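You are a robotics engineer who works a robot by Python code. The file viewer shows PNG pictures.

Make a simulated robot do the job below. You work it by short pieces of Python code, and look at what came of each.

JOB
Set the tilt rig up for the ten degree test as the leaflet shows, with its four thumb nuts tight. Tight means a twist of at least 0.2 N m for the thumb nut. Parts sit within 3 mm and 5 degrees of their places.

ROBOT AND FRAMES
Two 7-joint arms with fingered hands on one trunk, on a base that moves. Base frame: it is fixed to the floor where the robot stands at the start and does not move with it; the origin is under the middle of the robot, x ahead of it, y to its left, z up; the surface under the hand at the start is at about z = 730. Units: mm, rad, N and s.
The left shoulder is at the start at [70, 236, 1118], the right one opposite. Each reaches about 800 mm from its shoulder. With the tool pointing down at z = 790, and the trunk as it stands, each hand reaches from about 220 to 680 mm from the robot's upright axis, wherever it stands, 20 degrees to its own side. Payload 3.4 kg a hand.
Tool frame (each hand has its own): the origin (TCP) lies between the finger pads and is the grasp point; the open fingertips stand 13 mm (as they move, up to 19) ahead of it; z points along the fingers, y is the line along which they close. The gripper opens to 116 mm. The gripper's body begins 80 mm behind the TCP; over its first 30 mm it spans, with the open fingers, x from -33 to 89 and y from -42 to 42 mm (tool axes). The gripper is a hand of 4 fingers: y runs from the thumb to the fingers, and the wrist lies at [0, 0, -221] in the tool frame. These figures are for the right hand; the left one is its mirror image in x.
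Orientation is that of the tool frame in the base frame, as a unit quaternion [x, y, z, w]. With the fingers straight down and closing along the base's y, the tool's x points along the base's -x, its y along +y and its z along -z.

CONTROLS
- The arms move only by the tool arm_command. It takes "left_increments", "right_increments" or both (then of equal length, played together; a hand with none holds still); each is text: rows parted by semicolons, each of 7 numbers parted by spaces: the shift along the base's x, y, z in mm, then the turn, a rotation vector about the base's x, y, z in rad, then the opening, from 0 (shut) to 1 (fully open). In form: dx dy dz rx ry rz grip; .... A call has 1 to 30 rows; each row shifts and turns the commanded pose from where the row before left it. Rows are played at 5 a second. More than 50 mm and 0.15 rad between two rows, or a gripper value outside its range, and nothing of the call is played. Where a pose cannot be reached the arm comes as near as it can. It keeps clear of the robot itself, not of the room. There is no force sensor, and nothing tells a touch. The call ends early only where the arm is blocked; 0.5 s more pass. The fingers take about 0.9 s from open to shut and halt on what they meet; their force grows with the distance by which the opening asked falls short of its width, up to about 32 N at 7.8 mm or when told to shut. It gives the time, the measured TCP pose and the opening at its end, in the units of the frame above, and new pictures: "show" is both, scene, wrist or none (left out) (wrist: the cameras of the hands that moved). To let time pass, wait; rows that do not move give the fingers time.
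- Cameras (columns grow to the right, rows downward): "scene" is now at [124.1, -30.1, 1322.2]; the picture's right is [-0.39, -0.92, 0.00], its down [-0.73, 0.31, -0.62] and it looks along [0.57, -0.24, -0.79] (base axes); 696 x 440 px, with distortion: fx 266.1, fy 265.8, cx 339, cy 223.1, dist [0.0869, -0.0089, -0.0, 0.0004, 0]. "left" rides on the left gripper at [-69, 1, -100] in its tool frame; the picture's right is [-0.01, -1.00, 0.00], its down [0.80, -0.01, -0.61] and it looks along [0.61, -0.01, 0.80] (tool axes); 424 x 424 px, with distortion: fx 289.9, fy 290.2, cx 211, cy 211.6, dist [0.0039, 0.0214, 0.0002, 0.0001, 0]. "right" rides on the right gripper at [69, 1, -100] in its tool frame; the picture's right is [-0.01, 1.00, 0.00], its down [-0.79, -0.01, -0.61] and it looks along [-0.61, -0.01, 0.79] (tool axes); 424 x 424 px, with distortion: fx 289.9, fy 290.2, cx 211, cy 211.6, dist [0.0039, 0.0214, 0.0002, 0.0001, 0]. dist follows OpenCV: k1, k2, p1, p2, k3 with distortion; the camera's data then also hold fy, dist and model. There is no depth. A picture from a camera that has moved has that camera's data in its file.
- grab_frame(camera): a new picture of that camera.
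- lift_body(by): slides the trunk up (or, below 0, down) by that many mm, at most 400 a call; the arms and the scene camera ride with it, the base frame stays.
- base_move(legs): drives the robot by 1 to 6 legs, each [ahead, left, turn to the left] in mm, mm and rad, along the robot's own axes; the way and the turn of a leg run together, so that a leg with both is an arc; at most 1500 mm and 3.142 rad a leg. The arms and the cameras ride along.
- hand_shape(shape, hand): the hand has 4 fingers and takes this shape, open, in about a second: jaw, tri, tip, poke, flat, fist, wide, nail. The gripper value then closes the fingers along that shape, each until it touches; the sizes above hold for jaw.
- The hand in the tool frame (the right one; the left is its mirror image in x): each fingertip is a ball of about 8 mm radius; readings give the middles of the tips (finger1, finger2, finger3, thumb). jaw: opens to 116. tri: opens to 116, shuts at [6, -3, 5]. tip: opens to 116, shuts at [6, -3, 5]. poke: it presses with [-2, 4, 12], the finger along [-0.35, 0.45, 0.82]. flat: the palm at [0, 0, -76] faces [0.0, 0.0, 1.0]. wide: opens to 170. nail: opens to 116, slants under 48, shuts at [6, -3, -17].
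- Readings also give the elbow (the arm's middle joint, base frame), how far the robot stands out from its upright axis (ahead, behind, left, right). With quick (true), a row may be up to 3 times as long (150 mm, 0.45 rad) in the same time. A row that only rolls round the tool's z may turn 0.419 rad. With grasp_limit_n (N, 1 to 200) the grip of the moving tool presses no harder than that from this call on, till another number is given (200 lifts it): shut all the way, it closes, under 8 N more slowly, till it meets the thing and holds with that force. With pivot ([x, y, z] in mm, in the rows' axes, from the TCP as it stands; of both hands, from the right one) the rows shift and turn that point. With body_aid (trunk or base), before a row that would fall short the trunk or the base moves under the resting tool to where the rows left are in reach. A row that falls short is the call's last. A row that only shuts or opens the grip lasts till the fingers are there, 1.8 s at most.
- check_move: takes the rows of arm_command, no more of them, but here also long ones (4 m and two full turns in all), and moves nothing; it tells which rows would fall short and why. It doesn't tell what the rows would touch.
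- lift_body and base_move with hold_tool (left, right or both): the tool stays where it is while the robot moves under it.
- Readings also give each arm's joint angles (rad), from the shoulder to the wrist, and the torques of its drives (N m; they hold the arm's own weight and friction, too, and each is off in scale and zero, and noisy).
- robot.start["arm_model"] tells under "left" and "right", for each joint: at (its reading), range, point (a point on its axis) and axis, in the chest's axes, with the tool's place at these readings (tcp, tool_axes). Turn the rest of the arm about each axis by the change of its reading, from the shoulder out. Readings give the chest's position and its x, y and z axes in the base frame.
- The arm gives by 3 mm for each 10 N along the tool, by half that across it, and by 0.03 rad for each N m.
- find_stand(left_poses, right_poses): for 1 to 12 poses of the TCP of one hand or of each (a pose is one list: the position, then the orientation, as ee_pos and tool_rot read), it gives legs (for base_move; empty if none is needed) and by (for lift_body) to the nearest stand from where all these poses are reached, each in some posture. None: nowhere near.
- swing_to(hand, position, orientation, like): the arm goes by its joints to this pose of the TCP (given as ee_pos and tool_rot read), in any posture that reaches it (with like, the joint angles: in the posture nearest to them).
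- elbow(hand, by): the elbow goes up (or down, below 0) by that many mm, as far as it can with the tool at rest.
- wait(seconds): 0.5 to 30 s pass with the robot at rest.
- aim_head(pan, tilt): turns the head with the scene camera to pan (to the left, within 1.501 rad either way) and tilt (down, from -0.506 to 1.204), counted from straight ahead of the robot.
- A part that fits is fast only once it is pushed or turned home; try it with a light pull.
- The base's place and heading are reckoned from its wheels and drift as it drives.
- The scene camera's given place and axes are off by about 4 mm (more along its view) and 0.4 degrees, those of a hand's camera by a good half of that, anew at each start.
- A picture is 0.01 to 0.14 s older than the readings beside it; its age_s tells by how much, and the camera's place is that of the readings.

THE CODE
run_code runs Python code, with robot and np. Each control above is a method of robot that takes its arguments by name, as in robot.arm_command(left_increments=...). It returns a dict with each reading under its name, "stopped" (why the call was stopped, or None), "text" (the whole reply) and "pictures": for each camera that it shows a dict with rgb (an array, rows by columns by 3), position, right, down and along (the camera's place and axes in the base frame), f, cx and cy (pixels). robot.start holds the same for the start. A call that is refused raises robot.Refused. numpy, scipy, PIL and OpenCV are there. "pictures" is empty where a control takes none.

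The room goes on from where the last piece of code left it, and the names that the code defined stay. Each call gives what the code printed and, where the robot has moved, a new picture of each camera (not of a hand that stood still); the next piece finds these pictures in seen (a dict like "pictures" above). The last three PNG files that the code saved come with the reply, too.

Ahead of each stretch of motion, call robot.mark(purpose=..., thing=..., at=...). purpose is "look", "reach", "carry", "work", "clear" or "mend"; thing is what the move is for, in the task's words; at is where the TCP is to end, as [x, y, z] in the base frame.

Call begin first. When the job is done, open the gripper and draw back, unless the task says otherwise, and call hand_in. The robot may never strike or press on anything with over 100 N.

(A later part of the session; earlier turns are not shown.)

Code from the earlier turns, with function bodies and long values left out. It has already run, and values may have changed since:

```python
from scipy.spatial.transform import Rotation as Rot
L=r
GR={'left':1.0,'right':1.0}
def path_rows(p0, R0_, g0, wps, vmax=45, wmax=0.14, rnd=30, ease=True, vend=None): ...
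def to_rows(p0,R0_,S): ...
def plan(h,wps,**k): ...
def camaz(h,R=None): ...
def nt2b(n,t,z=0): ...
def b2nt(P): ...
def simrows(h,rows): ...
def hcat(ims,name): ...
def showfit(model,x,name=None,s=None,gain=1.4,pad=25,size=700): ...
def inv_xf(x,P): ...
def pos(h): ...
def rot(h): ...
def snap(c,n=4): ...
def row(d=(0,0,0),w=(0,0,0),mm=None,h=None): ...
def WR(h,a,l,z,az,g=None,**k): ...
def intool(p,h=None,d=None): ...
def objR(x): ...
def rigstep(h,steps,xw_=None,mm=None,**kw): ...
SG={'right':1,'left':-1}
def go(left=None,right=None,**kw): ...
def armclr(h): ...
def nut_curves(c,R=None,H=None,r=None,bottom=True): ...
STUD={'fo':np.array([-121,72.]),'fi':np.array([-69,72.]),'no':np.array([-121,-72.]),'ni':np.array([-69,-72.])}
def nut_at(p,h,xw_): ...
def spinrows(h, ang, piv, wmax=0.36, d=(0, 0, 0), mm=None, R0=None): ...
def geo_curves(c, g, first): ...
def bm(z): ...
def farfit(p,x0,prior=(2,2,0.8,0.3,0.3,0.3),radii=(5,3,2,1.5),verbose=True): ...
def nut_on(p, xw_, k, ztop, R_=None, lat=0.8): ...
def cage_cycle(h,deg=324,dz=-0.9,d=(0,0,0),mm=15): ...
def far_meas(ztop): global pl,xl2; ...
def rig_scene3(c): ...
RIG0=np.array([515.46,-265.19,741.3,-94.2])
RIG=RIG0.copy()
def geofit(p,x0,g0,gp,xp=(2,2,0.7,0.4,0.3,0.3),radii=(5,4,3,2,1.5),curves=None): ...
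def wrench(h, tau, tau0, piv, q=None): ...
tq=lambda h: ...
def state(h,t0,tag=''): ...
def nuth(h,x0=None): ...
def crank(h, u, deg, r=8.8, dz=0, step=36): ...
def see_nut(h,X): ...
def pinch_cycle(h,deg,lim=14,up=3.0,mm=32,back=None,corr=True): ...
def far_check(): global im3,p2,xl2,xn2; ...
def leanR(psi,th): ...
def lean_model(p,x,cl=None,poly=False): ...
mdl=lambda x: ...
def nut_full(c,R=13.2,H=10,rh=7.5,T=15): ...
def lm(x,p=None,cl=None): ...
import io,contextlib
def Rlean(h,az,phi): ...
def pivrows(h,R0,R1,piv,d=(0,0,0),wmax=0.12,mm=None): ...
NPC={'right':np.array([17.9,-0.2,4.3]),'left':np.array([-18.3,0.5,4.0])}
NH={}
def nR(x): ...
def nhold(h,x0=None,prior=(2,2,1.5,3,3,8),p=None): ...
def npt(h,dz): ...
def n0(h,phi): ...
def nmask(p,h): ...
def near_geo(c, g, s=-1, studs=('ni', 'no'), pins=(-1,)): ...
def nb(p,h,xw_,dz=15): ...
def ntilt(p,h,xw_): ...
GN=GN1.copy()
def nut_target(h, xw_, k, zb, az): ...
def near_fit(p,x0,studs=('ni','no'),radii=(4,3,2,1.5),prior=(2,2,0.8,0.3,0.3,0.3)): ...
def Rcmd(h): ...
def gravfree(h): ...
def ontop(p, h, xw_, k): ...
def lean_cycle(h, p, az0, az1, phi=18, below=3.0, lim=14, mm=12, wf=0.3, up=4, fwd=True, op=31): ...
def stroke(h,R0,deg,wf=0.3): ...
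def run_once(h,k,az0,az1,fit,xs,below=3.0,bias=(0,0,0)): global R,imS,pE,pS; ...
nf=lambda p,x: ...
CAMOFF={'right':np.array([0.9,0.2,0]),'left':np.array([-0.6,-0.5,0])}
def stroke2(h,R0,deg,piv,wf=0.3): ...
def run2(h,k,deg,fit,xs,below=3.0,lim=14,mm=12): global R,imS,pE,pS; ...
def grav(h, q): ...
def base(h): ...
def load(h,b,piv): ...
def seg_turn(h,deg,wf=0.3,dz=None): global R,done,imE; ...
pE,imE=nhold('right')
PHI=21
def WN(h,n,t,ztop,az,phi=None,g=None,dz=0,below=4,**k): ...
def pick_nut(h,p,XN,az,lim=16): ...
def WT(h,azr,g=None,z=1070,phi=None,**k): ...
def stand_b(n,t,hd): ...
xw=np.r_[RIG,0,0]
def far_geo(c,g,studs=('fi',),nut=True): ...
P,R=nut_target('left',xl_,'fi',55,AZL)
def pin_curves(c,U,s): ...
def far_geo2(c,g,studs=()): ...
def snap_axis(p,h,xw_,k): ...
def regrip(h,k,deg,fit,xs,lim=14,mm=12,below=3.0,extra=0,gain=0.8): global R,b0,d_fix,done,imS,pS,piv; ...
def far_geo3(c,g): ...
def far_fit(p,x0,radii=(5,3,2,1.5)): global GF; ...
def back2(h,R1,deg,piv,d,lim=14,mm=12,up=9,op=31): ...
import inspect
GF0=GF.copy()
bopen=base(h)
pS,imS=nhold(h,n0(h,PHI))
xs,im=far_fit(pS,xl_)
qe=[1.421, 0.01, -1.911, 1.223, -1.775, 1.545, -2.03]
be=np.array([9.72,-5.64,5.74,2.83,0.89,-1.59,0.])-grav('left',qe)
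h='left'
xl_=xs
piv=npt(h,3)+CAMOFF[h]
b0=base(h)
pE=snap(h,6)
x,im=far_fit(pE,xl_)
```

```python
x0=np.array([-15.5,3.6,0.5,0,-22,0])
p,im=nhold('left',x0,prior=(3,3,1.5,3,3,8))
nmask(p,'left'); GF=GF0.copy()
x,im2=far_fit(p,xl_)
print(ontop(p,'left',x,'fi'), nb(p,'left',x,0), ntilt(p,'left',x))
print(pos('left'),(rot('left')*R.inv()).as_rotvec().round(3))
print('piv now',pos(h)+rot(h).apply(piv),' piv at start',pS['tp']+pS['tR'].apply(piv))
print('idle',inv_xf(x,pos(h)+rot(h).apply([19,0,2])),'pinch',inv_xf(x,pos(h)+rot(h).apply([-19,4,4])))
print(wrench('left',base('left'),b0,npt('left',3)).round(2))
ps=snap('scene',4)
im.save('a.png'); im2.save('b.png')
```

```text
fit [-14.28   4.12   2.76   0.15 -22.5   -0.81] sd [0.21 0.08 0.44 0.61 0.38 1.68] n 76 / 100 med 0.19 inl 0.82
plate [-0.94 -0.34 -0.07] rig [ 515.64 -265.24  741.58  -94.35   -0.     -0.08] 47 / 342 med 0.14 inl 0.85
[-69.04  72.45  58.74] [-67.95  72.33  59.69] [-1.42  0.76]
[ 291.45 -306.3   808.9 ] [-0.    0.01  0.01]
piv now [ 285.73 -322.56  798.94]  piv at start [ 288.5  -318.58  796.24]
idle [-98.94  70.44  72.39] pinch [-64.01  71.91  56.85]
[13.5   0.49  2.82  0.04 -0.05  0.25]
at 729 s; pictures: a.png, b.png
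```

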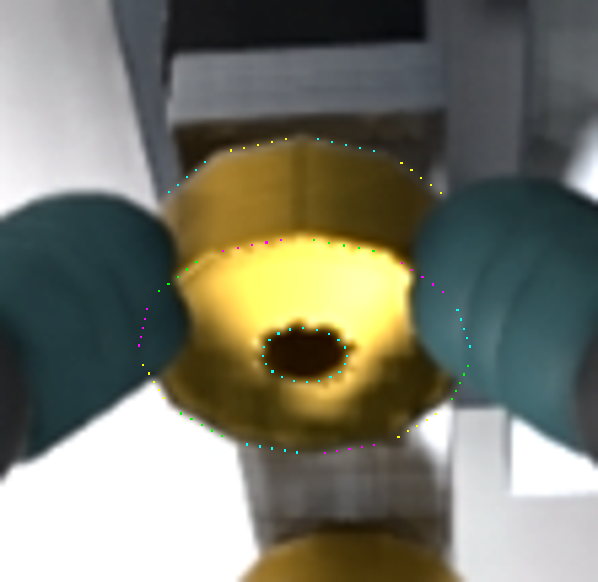

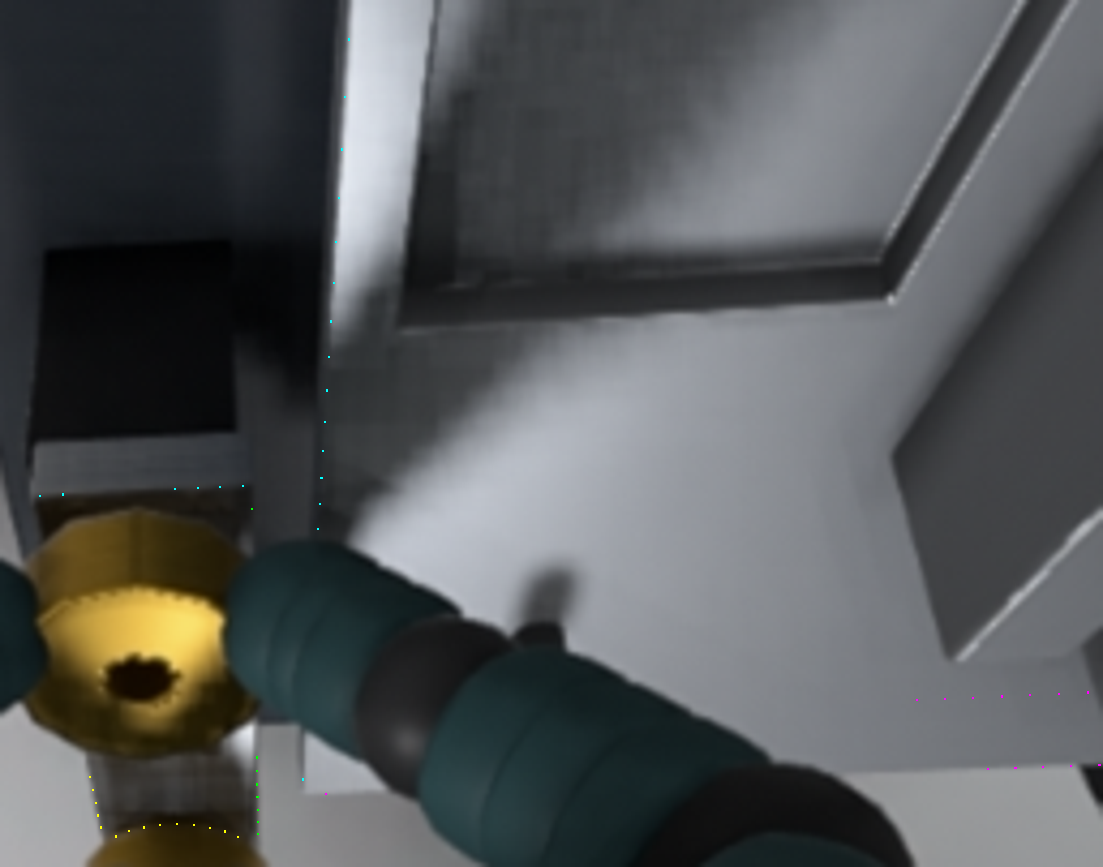

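```python
h='left';xl_=x
robot.mark(purpose='mend',thing='far inner thumb nut',at=[float(v) for v in pos(h)])
d=R.apply([2.0,3.5,0]);d[2]=0
go(left=[row(d*0.4,mm=33,h=h),row(d*0.6,mm=33,h=h)],grasp_limit_n=30)
p,im=nhold('left',np.array([-18.5,0.5,2.0,0,-22,0]),prior=(3,3,1.5,3,3,8))
nmask(p,h);x,im2=far_fit(p,xl_);print(ontop(p,h,x,'fi'),nb(p,h,x,0),L['left_fingertips'],tq(h),base(h))
print('pinch',inv_xf(x,pos(h)+rot(h).apply(NPC[h])),(rot('left')*R.inv()).as_rotvec().round(3))
im.save('a.png')
```

```text
fit [-17.54   1.23   3.98  -0.19 -22.56  -1.35] sd [0.16 0.04 0.36 0.48 0.37 1.31] n 100 / 100 med 0.25 inl 0.76
plate [-0.69 -0.03 -0.12] rig [ 514.78 -265.94  741.95  -94.32   -0.03    0.07] 60 / 342 med 0.17 inl 0.97
[-69.01  72.99  58.65] [-70.36  73.09  57.41] [[-19.5, 24.1, 4.8], [19.4, 22.8, 5.1], [19.7, -24.4, 5.5], [-17.2, -24.4, 4.8]] [10.25 -1.09  3.18  0.66  0.19  0.33  0.27] [ 5.23 -0.62  0.07  0.78  0.41 -0.13  0.27]
pinch [-69.63  72.31  57.31] [0.01 0.   0.01]
at 731 s; pictures: scene, left, a.png
```

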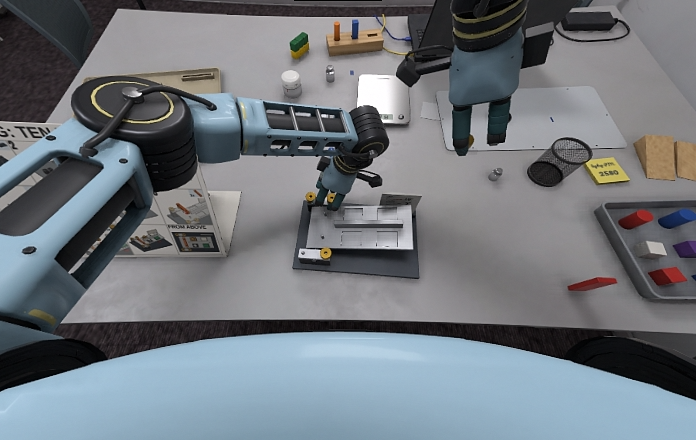

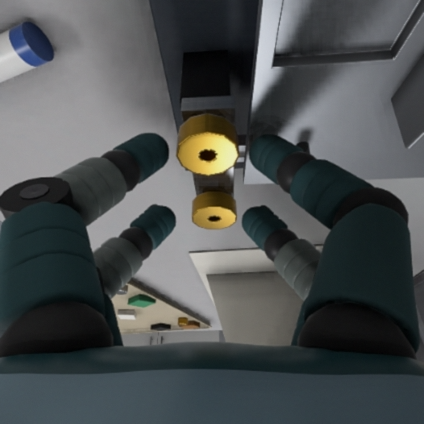

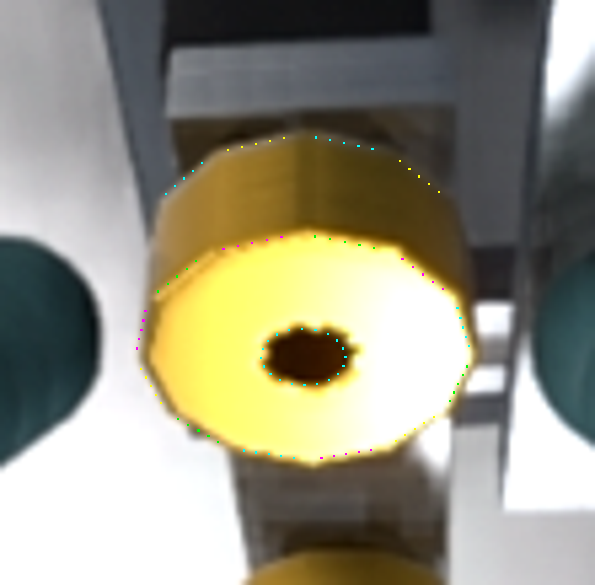

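```python
xl_=x;Y=snap_axis(p,h,xl_,'fi');NH[h][4]=SG[h]*PHI
bfree=base(h);bfree[6]=0.21
d=objR(xl_).apply([0.4,0.5,-1.0]);piv=npt(h,3)+CAMOFF[h]-R.inv().apply(d);print(piv)
robot.mark(purpose='work',thing='far inner thumb nut',at=[float(v) for v in pos(h)+d])
go(left=[row(d,mm=26,h=h)]+[row(mm=10,h=h)]*3,grasp_limit_n=30)
pS,imS=nhold(h);print(L['left_fingertips'],load(h,bfree,piv))
b0=bfree;done=0
M,s=seg_turn(h,35,0.15,0.0)
print(tq(h),L['left_joint angles'],pos(h)+rot(h).apply(piv)-(pS['tp']+pS['tR'].apply(piv)));hcat([imS,imE]).save('a.png')
```

```text
[-19.33   0.17   4.34]
fit [-18.13   0.22   0.97   0.44 -22.28  -2.21] sd [0.22 0.07 0.49 0.55 0.42 1.67] n 79 / 100 med 0.27 inl 0.72
[[-19.3, 16.1, 2.1], [19.7, 4.4, -0.7], [19.7, -4.5, -1.2], [-19.1, -15.9, 3.0]] (array([-0.7,  0.3,  0.4]), -0.095)
fit [-17.92   0.08   0.03   0.13 -22.33   6.89] sd [0.19 0.06 0.41 0.55 0.38 1.6 ] n 78 / 100 med 0.14 inl 0.86
  turned 35 F [0.8 2.8 2.9] twist 0.402 j7 -0.16 slip 9.1 [[-19.6, 17.1, 3.5], [19.7, 4.4, -0.7], [19.7, -4.5, -1.2], [-20.0, -16.0, 1.9]]
[10.34  0.03  3.24  0.33 -0.6  -0.2  -0.16] [1.485, 0.08, -1.991, 1.433, -1.908, 1.377, -2.421] [ 0.16  0.1  -0.74]
Traceback (most recent call last):
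  File "code306", line 9, in <module>
    print(tq(h),L['left_joint angles'],pos(h)+rot(h).apply(piv)-(pS['tp']+pS['tR'].apply(piv)));hcat([imS,imE]).save('a.png')
                                                                                                ~~~~^^^^^^^^^^^
TypeError: hcat() missing 1 required positional argument: 'name'
at 734 s; pictures: scene, left
```

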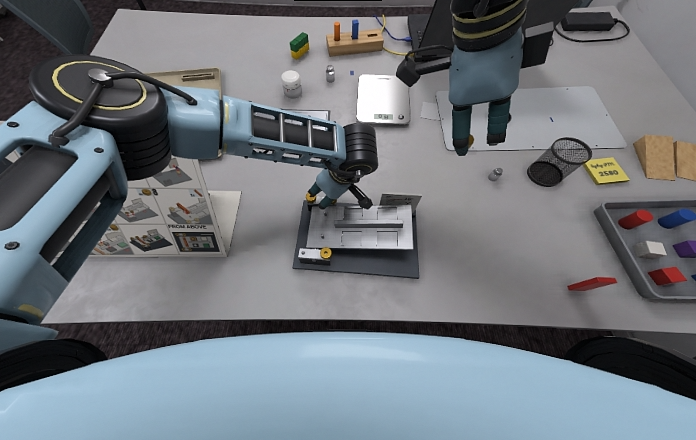

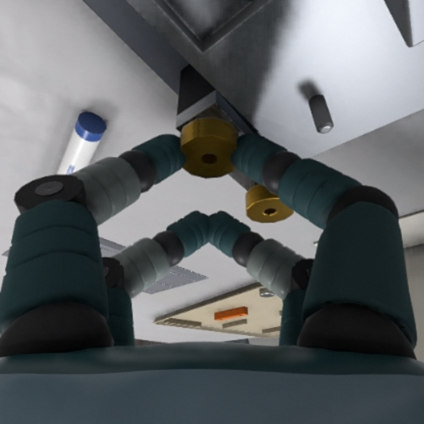

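```python
print(GN,GF,STUD,xw,RIG,RIG0,pos('right'),camaz('right') if camaz.__code__.co_argcount==1 else '',L['right_joint angles'])
```

```text
[-1.08  1.75 -1.02 -0.39 -0.48  0.83 -0.25 -0.38 -0.58  0.6   1.63] [-0.69 -0.03 -1.04 -0.12  0.31 -0.3  -0.34 -0.18 -0.06  0.33  1.69] {'fo': array([-121.3,   72.4]), 'fi': array([-69.06,  72.33]), 'no': array([-121.58,  -71.4 ]), 'ni': array([-69.58, -71.4 ])} [ 515.46 -265.19  741.3   -94.2     0.      0.  ] [ 515.46 -265.19  741.3   -94.2 ] [ 515.46 -265.19  741.3   -94.2 ] [ 134.4 -480.3 1068.8]  [2.187, 0.653, -1.953, 1.916, -1.182, 1.812, -1.751]
at 734 s; pictures: none, as the robot has not moved
```

```python
p,im=nhold('right');print(NH['right'])
rl=[row((0,0,.5),mm=24,h='left'),row((0,0,3),mm=33,h='left')]
def plan_from(h,pre,wps,**k):
    p=pos(h);R_=rot(h);g=GR[h]
    for x in pre: p=p+x[:3];R_=Rot.from_rotvec(x[3:6])*R_;g=x[6]
    return list(pre)+to_rows(p,R_,path_rows(p,R_,g,wps,**k))
pl=pos('left');
rl=plan_from('left',rl,[dict(p=pl+[0,0,70],R=rot('left'),g=None),WR('left',400,270,1070,-10,60)])
P,Rr=nut_target('right',xw,'no',69,165)
rr=plan('right',[dict(p=P+[0,0,70],R=Rr,g=None),dict(p=P,R=Rr,g=None)])
print(len(rl),len(rr));ol=simrows('left',rl);orr=simrows('right',rr)
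```

```text
fit [16.28 -0.66  0.21  0.18 23.58 19.67] sd [0.17 0.06 0.35 0.45 0.33 1.51] n 82 / 100 med 0.15 inl 0.89
[16.28 -0.66  0.21  0.18 23.58 19.67]
21 15
left rows 21 err 0.0/0.000 clr 44 q [ 1.93  1.19 -1.61  2.05 -1.31  1.78 -0.87] elb [ 309.  263. 1222.]
right rows 15 err 0.0/0.000 clr 144 q [ 1.72 -0.24 -2.11  1.78 -1.87  1.25 -2.32] elb [ 454. -363. 1204.]
at 734 s; pictures: none, as the robot has not moved
```

```python
def armgap(ol,orr):
    n=max(len(ol),len(orr));g=[]
    for i in range(n):
        A=ol[min(i,len(ol)-1)]['pts'];B=orr[min(i,len(orr)-1)]['pts']
        dens=lambda P:np.vstack([np.linspace(P[j],P[j+1],8) for j in range(3,len(P)-1)])
        a,b=dens(np.array(A)),dens(np.array(B));g.append(np.linalg.norm(a[:,None]-b[None],axis=2).min())
    return np.round(g)
rr2=[row(h='right')]*9+rr
orr=simrows('right',rr2);print(armgap(ol,orr))
if armgap(ol,orr).min()>150:
    robot.mark(purpose='carry',thing='near outer thumb nut',at=[float(v) for v in P])
    go(left=rl,right=rr2,grasp_limit_n=16)
    p,im=nhold('right');nmask(p,'right');GN[:4]=GF[:4]
    x,im2=near_fit(p,xw,studs=('no',));print(x,nb(p,'right',x),ntilt(p,'right',x));im.save('a.png');im2.save('b.png')
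```

```text
right rows 24 err 0.0/0.000 clr 144 q [ 1.72 -0.24 -2.11  1.78 -1.87  1.25 -2.32] elb [ 454. -363. 1204.]
[177. 176. 171. 165. 159. 158. 157. 161. 166. 162. 156. 150. 143. 137. 132. 129. 127. 127. 128. 131. 135. 141. 148. 156. 163. 170. 176. 181. 185. 187. 188. 189. 194.
 199. 207. 215. 222. 225.]
at 734 s; pictures: none, as the robot has not moved
```

```python
def handpts(h,rows):
    p=pos(h);R_=rot(h);o=[]
    s=1 if h=='right' else -1
    loc=np.array([[0,0,0],[0,0,-60],[0,0,-120],[0,0,-170],[0,0,-221],[s*69,0,-100]])
    for x in rows: p=p+x[:3];R_=Rot.from_rotvec(x[3:6])*R_;o.append(p+R_.apply(loc))
    return o
def handgap(rl,rr):
    A=handpts('left',rl or [row(h='left')]);B=handpts('right',rr or [row(h='right')]);n=max(len(A),len(B))
    return np.round([np.linalg.norm(A[min(i,len(A)-1)][:,None]-B[min(i,len(B)-1)][None],axis=2).min() for i in range(n)])
print(len(ol),len(orr),handgap(rl,rr2))
print(b2nt(ol[-1]['pts'][3]),[b2nt(x).round() for x in ol[-1]['pts'][3:]],[b2nt(x).round() for x in orr[-1]['pts'][3:]])
```

```text
38 37 [141. 138. 127.  99.  90.  98. 110. 125. 142. 155. 145. 138. 143. 159. 181. 197. 206. 215. 224. 226. 220. 218. 224. 225.]
[ 308.91  262.75 1222.31] [array([ 309.,  263., 1222.]), array([ 390.,  209., 1249.]), array([ 521.,   55., 1291.]), array([ 521.,   55., 1236.]), array([ 521.,   55., 1070.])] [array([ 454., -363., 1204.]), array([ 449., -277., 1151.]), array([ 382., -119., 1035.]), array([ 403., -125.,  985.]), array([ 468., -142.,  832.])]
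at 734 s; pictures: none, as the robot has not moved
```

```python
A=handpts('left',rl);B=handpts('right',rr2)
for i in (0,2,4,6,8,10,12,14,16): print(i,b2nt(A[i][0]).round(),b2nt(A[i][4]).round(),b2nt(A[i][5]).round(),'|',b2nt(B[i][0]).round(),b2nt(B[i][4]).round(),b2nt(B[i][5]).round())
```

```text
0 [ 604. -190.  808.] [ 550. -250. 1014.] [ 536. -264.  876.] | [ 523. -416. 1069.] [ 543. -336. 1274.] [ 548. -318. 1137.]
2 [ 604. -190.  824.] [ 550. -250. 1030.] [ 536. -264.  892.] | [ 523. -416. 1069.] [ 543. -336. 1274.] [ 548. -318. 1137.]
4 [ 600. -179.  885.] [ 551. -240. 1092.] [ 539. -258.  954.] | [ 523. -416. 1069.] [ 543. -336. 1274.] [ 548. -318. 1137.]
6 [ 590. -149.  910.] [ 553. -210. 1119.] [ 550. -237.  982.] | [ 523. -416. 1069.] [ 543. -336. 1274.] [ 548. -318. 1137.]
8 [ 579. -118.  934.] [ 554. -176. 1146.] [ 562. -210. 1011.] | [ 523. -416. 1069.] [ 543. -336. 1274.] [ 548. -318. 1137.]
10 [569. -87. 958.] [ 555. -139. 1172.] [ 574. -177. 1040.] | [ 517. -389. 1053.] [ 525. -307. 1258.] [ 527. -288. 1120.]
12 [558. -56. 983.] [ 553.  -99. 1199.] [ 585. -137. 1069.] | [ 508. -342. 1024.] [ 493. -260. 1229.] [ 490. -242. 1091.]
14 [ 548.  -25. 1007.] [ 548.  -58. 1226.] [ 593.  -92. 1098.] | [ 498. -295.  996.] [ 461. -219. 1200.] [ 455. -203. 1061.]
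16 [ 537.    5. 1031.] [ 540.  -14. 1251.] [ 596.  -42. 1127.] | [ 489. -248.  967.] [ 432. -184. 1171.] [ 422. -171. 1032.]
at 734 s; pictures: none, as the robot has not moved
```

```python
pre=[row((0,0,.5),mm=24,h='left'),row((0,0,3),mm=33,h='left')]
rl=plan_from('left',pre,[dict(p=pl+[0,0,40],R=rot('left'),g=None),WR('left',400,270,1070,-10,60)])
rr2=plan('right',[dict(p=nt2b(470,-400,1050),R=Rlean('right',110,23),g=None,n=6),dict(p=P+[0,0,70],R=Rr,g=None),dict(p=P,R=Rr,g=None)])
print(handgap(rl,rr2));ol=simrows('left',rl);orr=simrows('right',rr2)
A=handpts('left',rl);print([inv_xf(xw,a[0]).round() for a in A[:8]])
```

```text
[139. 134. 123. 110. 118. 135. 153. 165. 171. 161. 157. 163. 175. 166. 172. 189. 201. 213. 222. 225.]
left rows 20 err 0.0/0.000 clr 41 q [ 1.93  1.19 -1.6   2.05 -1.31  1.78 -0.87] elb [ 309.  263. 1222.]
right rows 17 err 0.0/0.000 clr 144 q [ 1.72 -0.24 -2.11  1.78 -1.87  1.26 -2.33] elb [ 455. -364. 1202.]
[array([-82.,  83.,  66.]), array([-82.,  83.,  69.]), array([-82.,  83.,  83.]), array([-88.,  80., 109.]), array([-103.,   74.,  126.]), array([-118.,   67.,  140.]), array([-133.,   61.,  154.]), array([-149.,   54.,  168.])]
at 734 s; pictures: none, as the robot has not moved
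```

```python
rr2=plan('right',[dict(p=nt2b(470,-440,1050),R=Rlean('right',115,23),g=None,n=5),dict(p=P+[0,0,70],R=Rr,g=None),dict(p=P,R=Rr,g=None)])
print(handgap(rl,rr2))
robot.mark(purpose='carry',thing='near outer thumb nut',at=[float(v) for v in P])
go(left=rl,right=rr2,grasp_limit_n=16)
p,im=nhold('right');nmask(p,'right');GN[:4]=GF[:4]
x,im2=near_fit(p,xw,studs=('no',));print(x,nb(p,'right',x),ntilt(p,'right',x));im.save('a.png');im2.save('b.png')
```

```text
[140. 138. 134. 134. 156. 177. 180. 175. 159. 151. 151. 162. 159. 163. 178. 191. 201. 213. 222. 225.]
fit [15.52 -1.45  1.06 -3.12 22.85 19.42] sd [0.19 0.07 0.39 0.55 0.38 1.59] n 85 / 105 med 0.21 inl 0.72
fit [ 516.7  -263.41  740.79  -93.87    0.17    0.63] sd [0.15 0.09 0.36 0.06 0.12 0.07] n 138 / 352 med 0.18 inl 0.88
[ 516.7  -263.41  740.79  -93.87    0.17    0.63] [-121.85  -70.75   66.08] [ 2.43 -1.09]
at 739 s; pictures: scene, right, left, a.png, b.png
```

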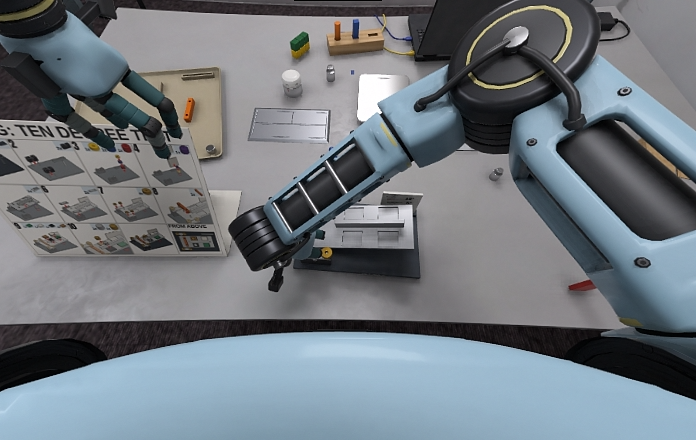

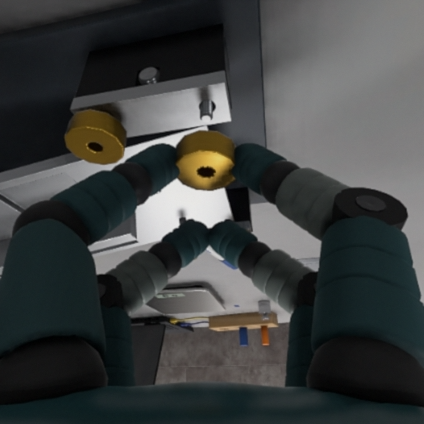

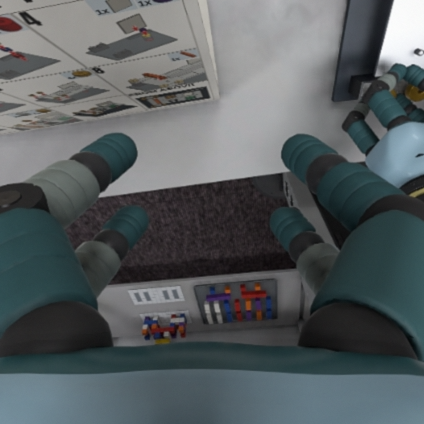

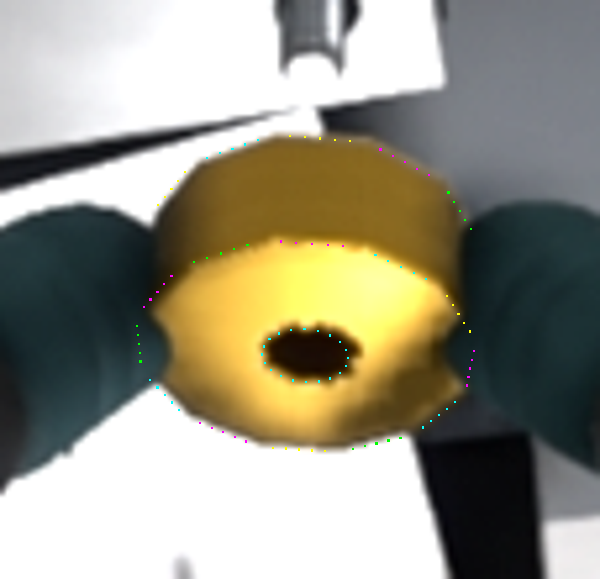

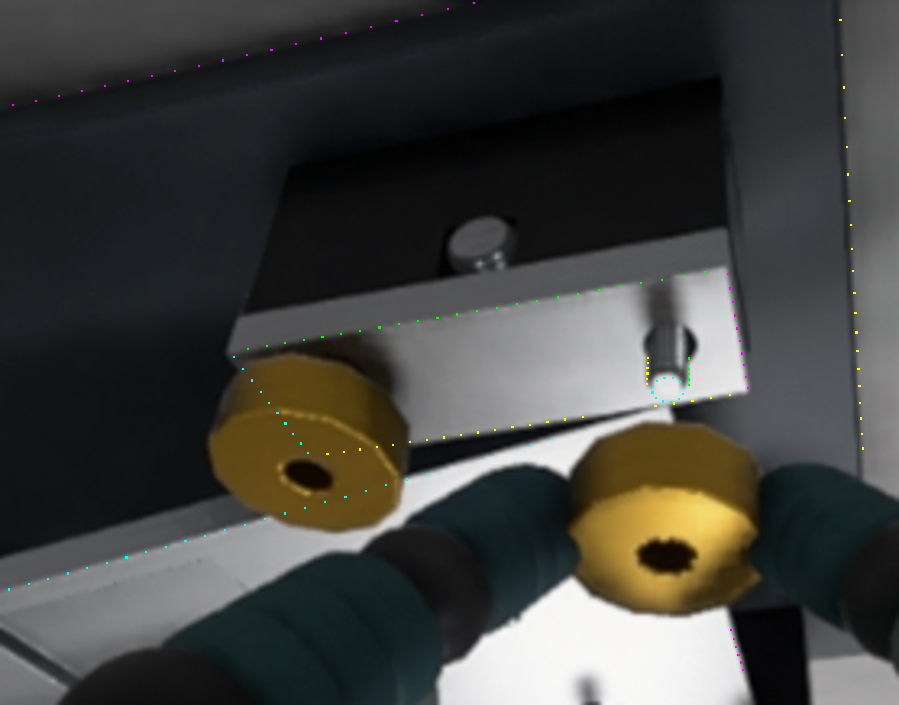

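```python
h='right';xr_=x
old=np.array([16.28,-0.66,0.21,0.18,23.58,19.67])
p,im=nhold(h,old,prior=(1,1,0.7,0.7,0.7,4),p=snap(h,10));print(NH[h],L['right_fingertips'])
nmask(p,h);x,im2=near_fit(p,xr_,studs=('no',));print(x,nb(p,h,x),nb(p,h,x,0),ntilt(p,h,x),STUD['no'])
q=intool(p);cs=nut_curves(nR(old).T@(q['position']-old[:3]))
im0=showfit(lambda x:[(q,C@nR(x).T+x[:3]) for C in cs],old,None,gain=1.2,size=600)[0]
hcat([im0,im],'a.png')
```

```text
fit [16.18 -0.84 -0.16 -0.11 23.6  21.75] sd [0.2  0.09 0.39 0.5  0.32 1.73] n 83 / 100 med 0.29 inl 0.61
[16.18 -0.84 -0.16 -0.11 23.6  21.75] [[18.7, 16.1, 4.5], [-19.2, 6.8, 0.8], [-19.0, -7.9, 1.5], [18.3, -18.5, 5.1]]
fit [ 516.79 -263.35  740.59  -93.84    0.14    0.69] sd [0.15 0.09 0.35 0.06 0.11 0.07] n 139 / 352 med 0.16 inl 0.89
[ 516.79 -263.35  740.59  -93.84    0.14    0.69] [-122.01  -72.09   66.94] [-122.1   -72.05   81.94] [-0.36  0.16] [-121.58  -71.4 ]
at 739 s; pictures: a.png
```

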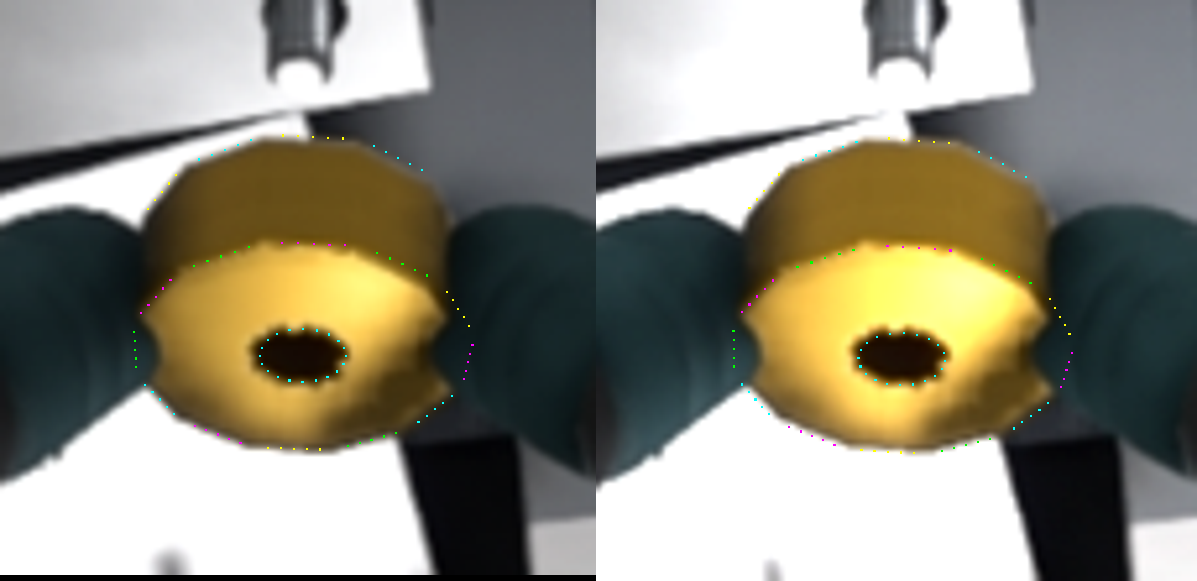

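```python
NH[h]=np.array([16.15,-1.1,0.3,-0.5,23.4,20.]);xr_=x
c=nb(p,h,xr_);print(c)
d=np.r_[STUD['no']-c[:2],55-c[2]]
rigstep(h,[d*0.6,d*0.4],xr_)
p,im=nhold(h,NH[h].copy(),prior=(0.7,0.7,0.5,0.7,0.7,4));nmask(p,h);x,im2=near_fit(p,xr_,studs=('no',));print(x,nb(p,h,x),ntilt(p,h,x),tq(h));im.save('a.png');im2.save('b.png')
```

```text
[-121.8   -71.86   66.54]
fit [16.   -1.01  0.16 -0.51 23.64 19.04] sd [0.16 0.09 0.32 0.49 0.33 1.75] n 84 / 100 med 0.34 inl 0.65
fit [ 515.28 -264.74  740.23  -93.89    0.09    0.66] sd [0.15 0.11 0.36 0.07 0.11 0.09] n 90 / 352 med 0.17 inl 0.91
[ 515.28 -264.74  740.23  -93.89    0.09    0.66] [-123.34  -70.36   56.23] [0.03 0.11] [ 9.94  1.39  5.89 -0.17 -0.3   0.34 -0.02]
at 740 s; pictures: scene, right, a.png, b.png
```

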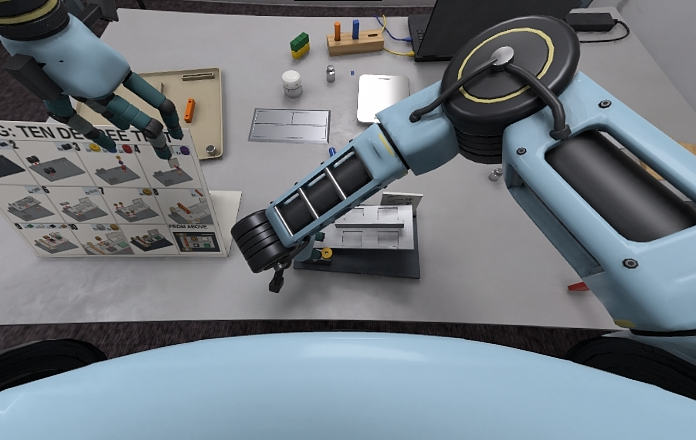

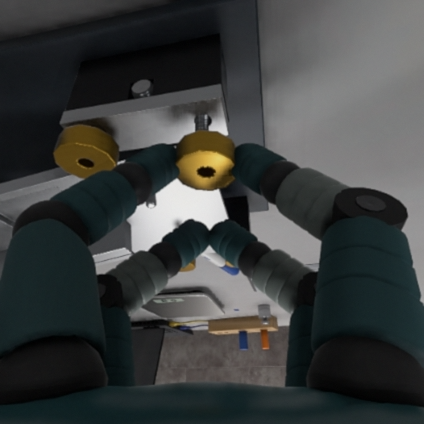

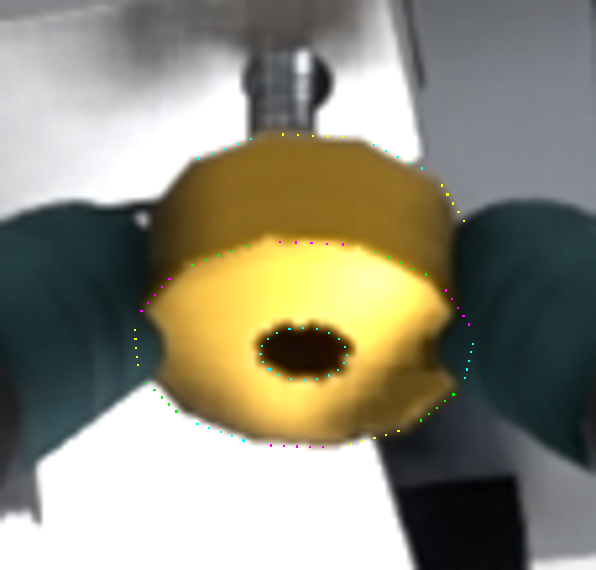

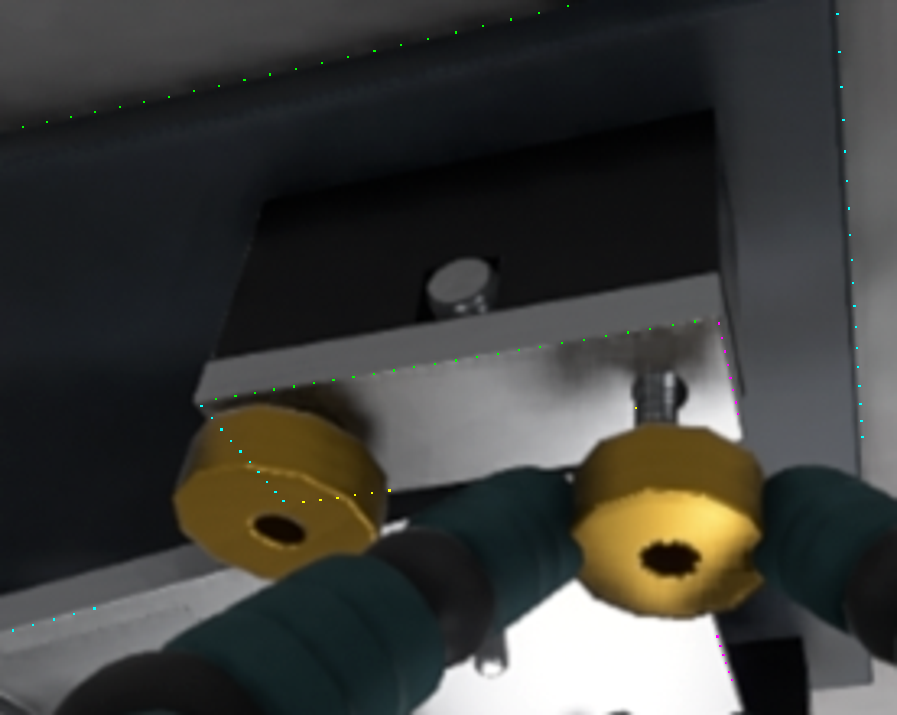

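```python
xr_=x;c=nb(p,h,xr_);d=np.r_[(STUD['no']-c[:2])*0.85,-2.0]
rigstep(h,[d],xr_)
p,im=nhold(h,NH[h].copy(),prior=(0.5,0.5,0.4,0.5,0.5,4));nmask(p,h);x,im2=near_fit(p,xr_,studs=('no',));print(x,nb(p,h,x),ntilt(p,h,x),tq(h));im.save('a.png')
```

```text
fit [16.   -0.95  0.11 -0.61 23.71 21.21] sd [0.14 0.07 0.27 0.4  0.28 1.67] n 84 / 100 med 0.32 inl 0.64
fit [ 515.02 -264.56  741.11  -94.13   -1.15    0.61] sd [0.17 0.1  0.38 0.08 0.13 0.09] n 83 / 352 med 0.19 inl 0.89
[ 515.02 -264.56  741.11  -94.13   -1.15    0.61] [-122.06  -70.57   53.7 ] [ 0.28 -1.11] [ 9.71  0.48  5.46 -0.42 -0.28  0.24  0.02]
at 740 s; pictures: scene, a.png
```

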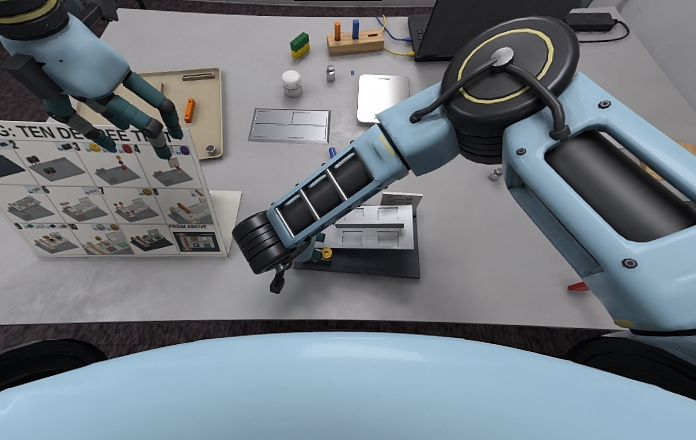

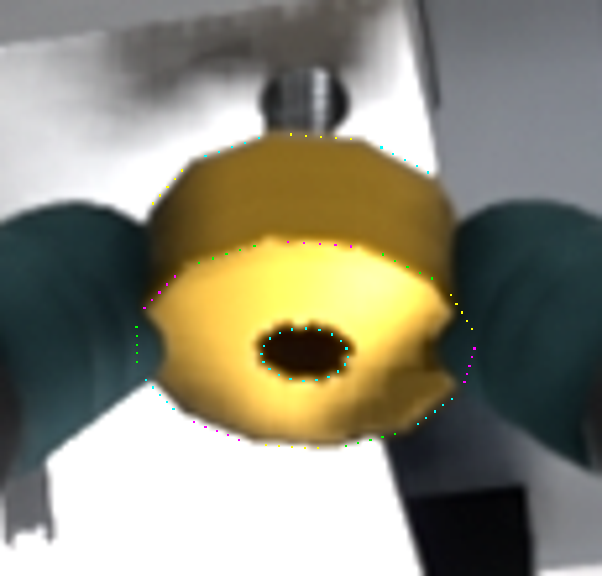

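```python
x,im2=near_fit(p,np.r_[xr_[:4],0.1,0.65],studs=('no',),prior=(2,2,0.8,0.3,0.03,0.03));c=nb(p,h,x);print(c)
xr_=x;b0=base(h);e=np.clip((STUD['no']-c[:2])*0.8,-0.8,0.8);print(e)
rigstep(h,[np.r_[e,-0.5],(0,0,-2.5),(0,0,-2.0)],xr_)
p,im=nhold(h,NH[h].copy(),prior=(1,1,0.7,1.5,1.5,4));nmask(p,h);x,im2=near_fit(p,xr_,studs=(),prior=(2,2,0.8,0.3,0.05,0.05));print(nb(p,h,x),ntilt(p,h,x),ontop(p,h,x,'no'),load(h,b0,npt(h,3)));im.save('a.png');im2.save('b.png')
```

```text
fit [ 515.59 -264.5   741.49  -94.03    0.1     0.65] sd [0.19 0.11 0.28 0.1  0.03 0.03] n 63 / 352 med 0.24 inl 0.83
[-122.12  -69.71   54.76]
[ 0.43 -0.8 ]
fit [16.19 -1.53  0.65 -2.93 27.44 17.87] sd [0.18 0.08 0.36 0.63 0.35 1.74] n 76 / 105 med 0.26 inl 0.75
fit [ 516.22 -264.02  741.4   -93.87    0.09    0.64] sd [0.13 0.09 0.21 0.07 0.05 0.05] n 81 / 328 med 0.16 inl 0.93
[-121.96  -72.76   49.35] [3.14 3.38] [-121.06  -71.53   64.03] (array([-0.3,  0.3,  1.2]), 0.0)
at 741 s; pictures: scene, right, a.png, b.png
```

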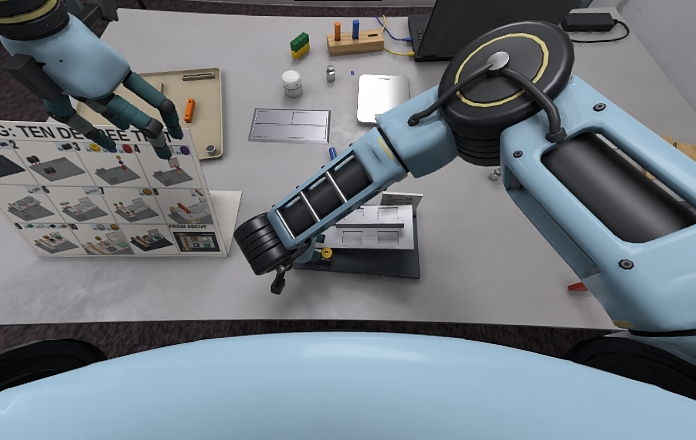

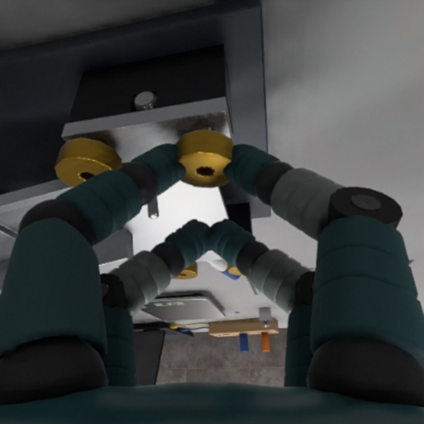

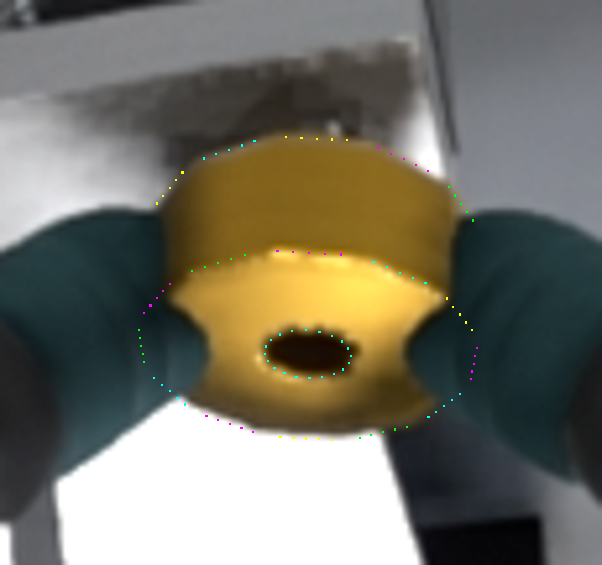

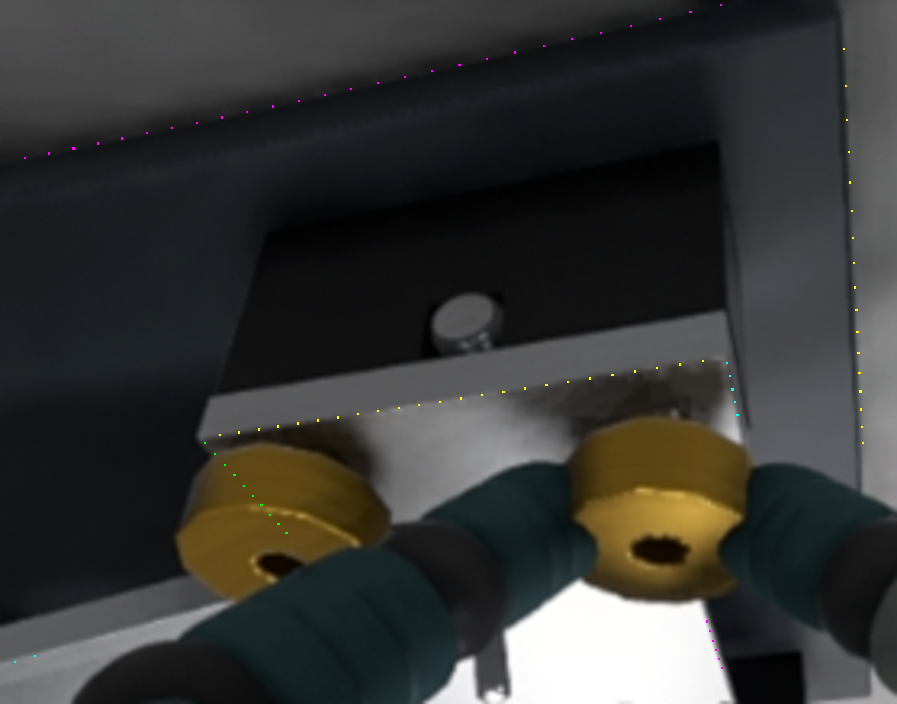

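```python
print(L['right_fingertips'],GR,L.get('right_opening'))
xr_=x
rigstep(h,[(0,0.3,-1.2),(0,0.2,-1.2)],xr_)
p,im=nhold(h,NH[h].copy(),prior=(1,1,0.7,1.5,1.5,4));nmask(p,h);x,im2=near_fit(p,xr_,studs=(),prior=(2,2,0.8,0.3,0.05,0.05));print(nb(p,h,x),ntilt(p,h,x),ontop(p,h,x,'no'),load(h,b0,npt(h,3)),L['right_fingertips']);im.save('a.png')
```

```text
[[19.0, 13.1, 3.1], [-18.9, 5.9, 1.2], [-19.0, -5.6, 0.4], [18.8, -16.2, 3.5]] {'left': 0.5172413793103449, 'right': 0.08620689655172414} None
fit [16.69 -1.19 -0.66 -1.4  24.69 18.55] sd [0.2  0.09 0.39 0.68 0.39 1.88] n 69 / 100 med 0.31 inl 0.68
fit [ 516.35 -265.94  740.34  -93.85    0.1     0.62] sd [0.15 0.1  0.21 0.07 0.05 0.05] n 80 / 328 med 0.2 inl 0.9
[-122.    -73.07   48.47] [1.12 1.09] [-121.39  -71.45   62.43] (array([-1.4, -0.2,  2.5]), -0.01) [[19.0, 13.1, 3.1], [-20.1, 4.1, 0.8], [-19.6, -5.1, 1.1], [18.7, -15.0, 4.5]]
at 742 s; pictures: scene, a.png
```

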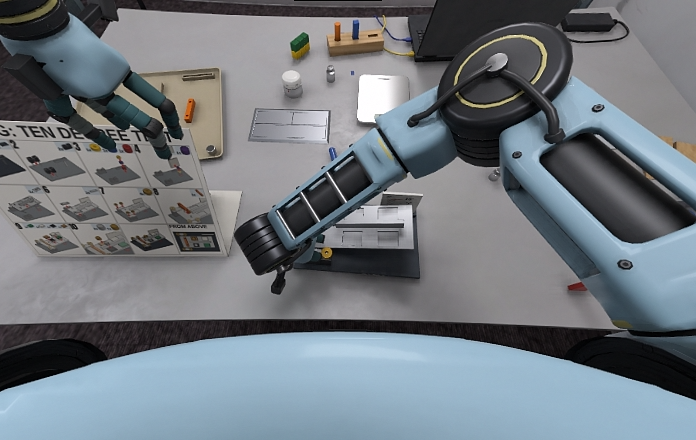

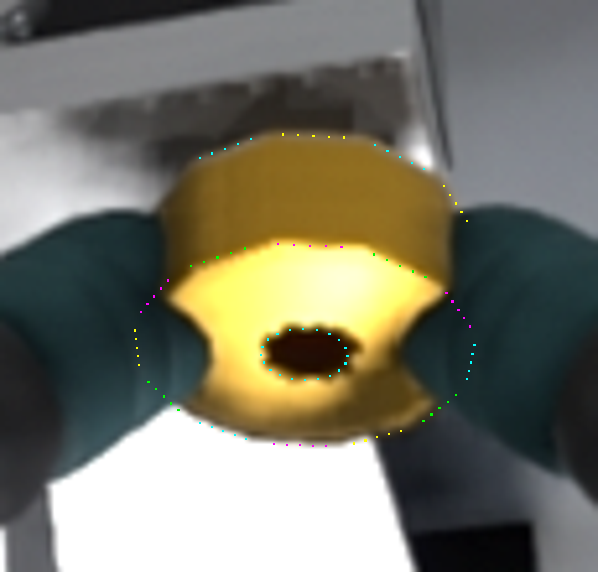

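```python
xr_=x;Y=snap_axis(p,h,xr_,'no');NH[h][4]=SG[h]*23.4
R=rot(h);piv=npt(h,3)+CAMOFF[h];done=0;print(piv,Y)
Rstart=R
robot.mark(purpose='work',thing='near outer thumb nut',at=[float(v) for v in pos(h)])
M,s=seg_turn(h,150,0.3,-0.6);imE.save('a.png')
```

```text
[16.93 -1.34  3.59] [-121.39  -71.45   62.43]
fit [15.38 -1.7  -0.61  0.36 24.5  16.47] sd [0.28 0.07 0.51 0.49 0.39 1.89] n 72 / 100 med 0.21 inl 0.78
  turned 150 F [ 4.2  1.7 -0.5] twist -0.042 j7 0.06 slip -2.1 [[19.2, 12.0, 3.4], [-20.1, 4.1, 0.8], [-19.6, -5.1, 1.1], [18.4, -16.8, 4.1]]
at 745 s; pictures: scene, right, a.png
```

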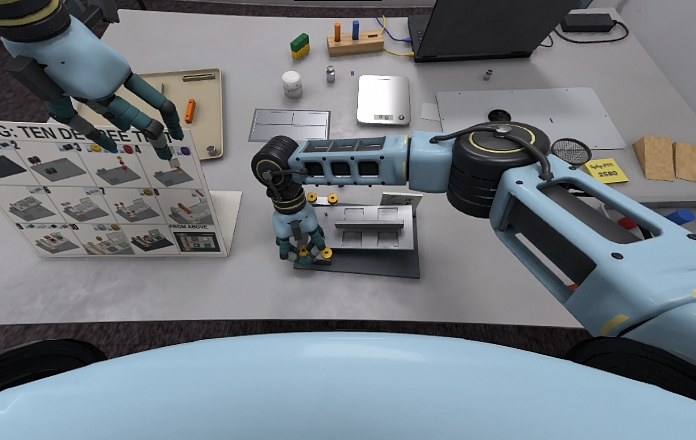

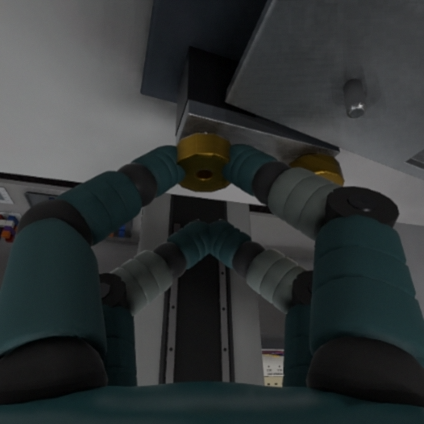

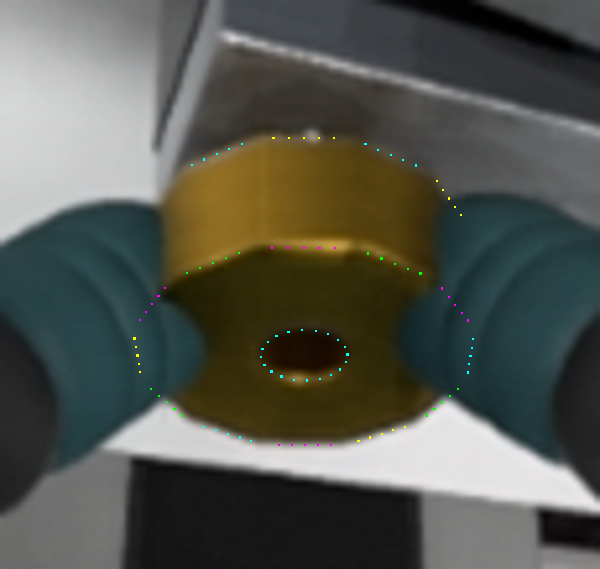

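```python
M,s=seg_turn(h,140,0.32,-0.9);imE.save('a.png');print(L['right_joint angles'],armclr(h))
```

```text
fit [15.27  0.06 -1.13  0.31 23.47 -9.31] sd [0.2  0.05 0.37 0.41 0.32 1.49] n 76 / 100 med 0.07 inl 0.96
  turned 290 F [ 3.2 -2.6 -0.9] twist 0.026 j7 -0.03 slip 4.2 [[19.1, 14.1, 3.5], [-20.1, 4.1, 0.8], [-19.6, -5.1, 1.1], [19.0, -13.7, 3.4]]
[1.0, 0.291, -1.641, 1.953, -2.44, 1.258, 2.347] 127
at 747 s; pictures: scene, right, a.png
```

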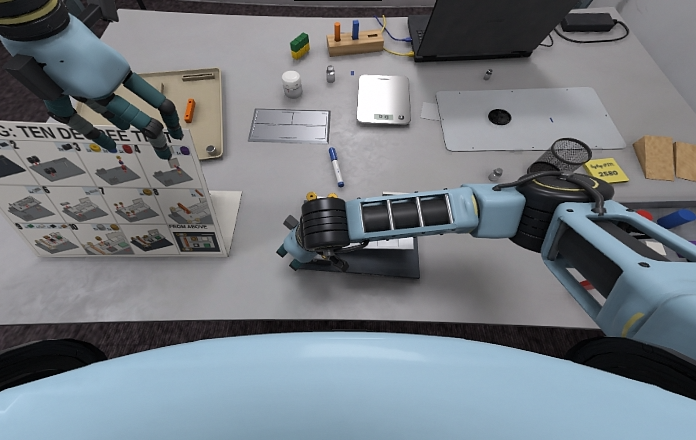

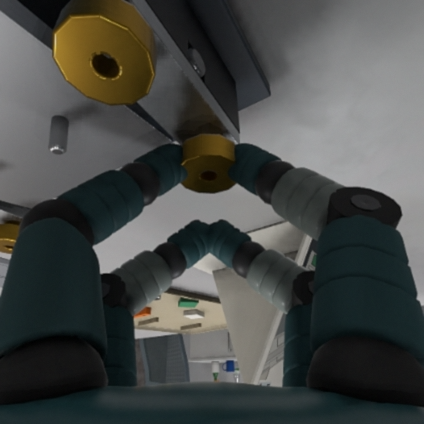

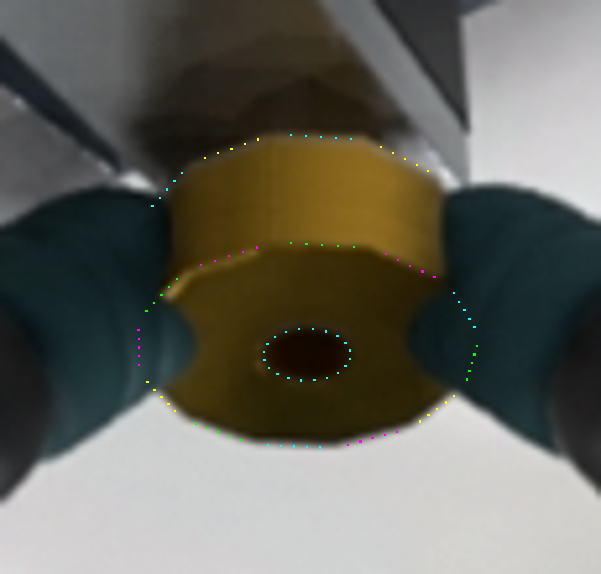

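```python
d_fix=Rstart.apply(piv-CAMOFF[h]-NPC[h]);print(d_fix)
def nfit(p,xs):
    f=io.StringIO()
    with contextlib.redirect_stdout(f): o=near_fit(p,xs,studs=(),prior=(2,2,0.8,0.3,0.05,0.05))
    print(f.getvalue(),end='');return o
PHI0=PHI;PHI=23.4
xr_,top=regrip(h,'no',290,nfit,xr_,lim=14,mm=12,below=3.0,extra=0.6)
print(L['right_fingertips']);imS.save('a.png')
```

```text
[-0.2  -1.2   0.72]
fit [17.18 -0.23 -1.7  -0.53 25.11  6.76] sd [0.2  0.07 0.4  0.54 0.36 1.78] n 81 / 100 med 0.31 inl 0.68
fit [ 516.19 -265.23  740.86  -93.86    0.08    0.6 ] sd [0.14 0.09 0.24 0.07 0.05 0.05] n 80 / 328 med 0.17 inl 0.91
top [-121.13  -71.51   61.93] grip off [-0.4 -0.1 -1.4] q7 -2.346 clock 751.8
[[18.9, 16.5, 3.9], [-18.9, 4.7, 1.2], [-19.4, -5.4, 0.7], [18.9, -17.1, 3.6]]
at 752 s; pictures: scene, right, a.png
```

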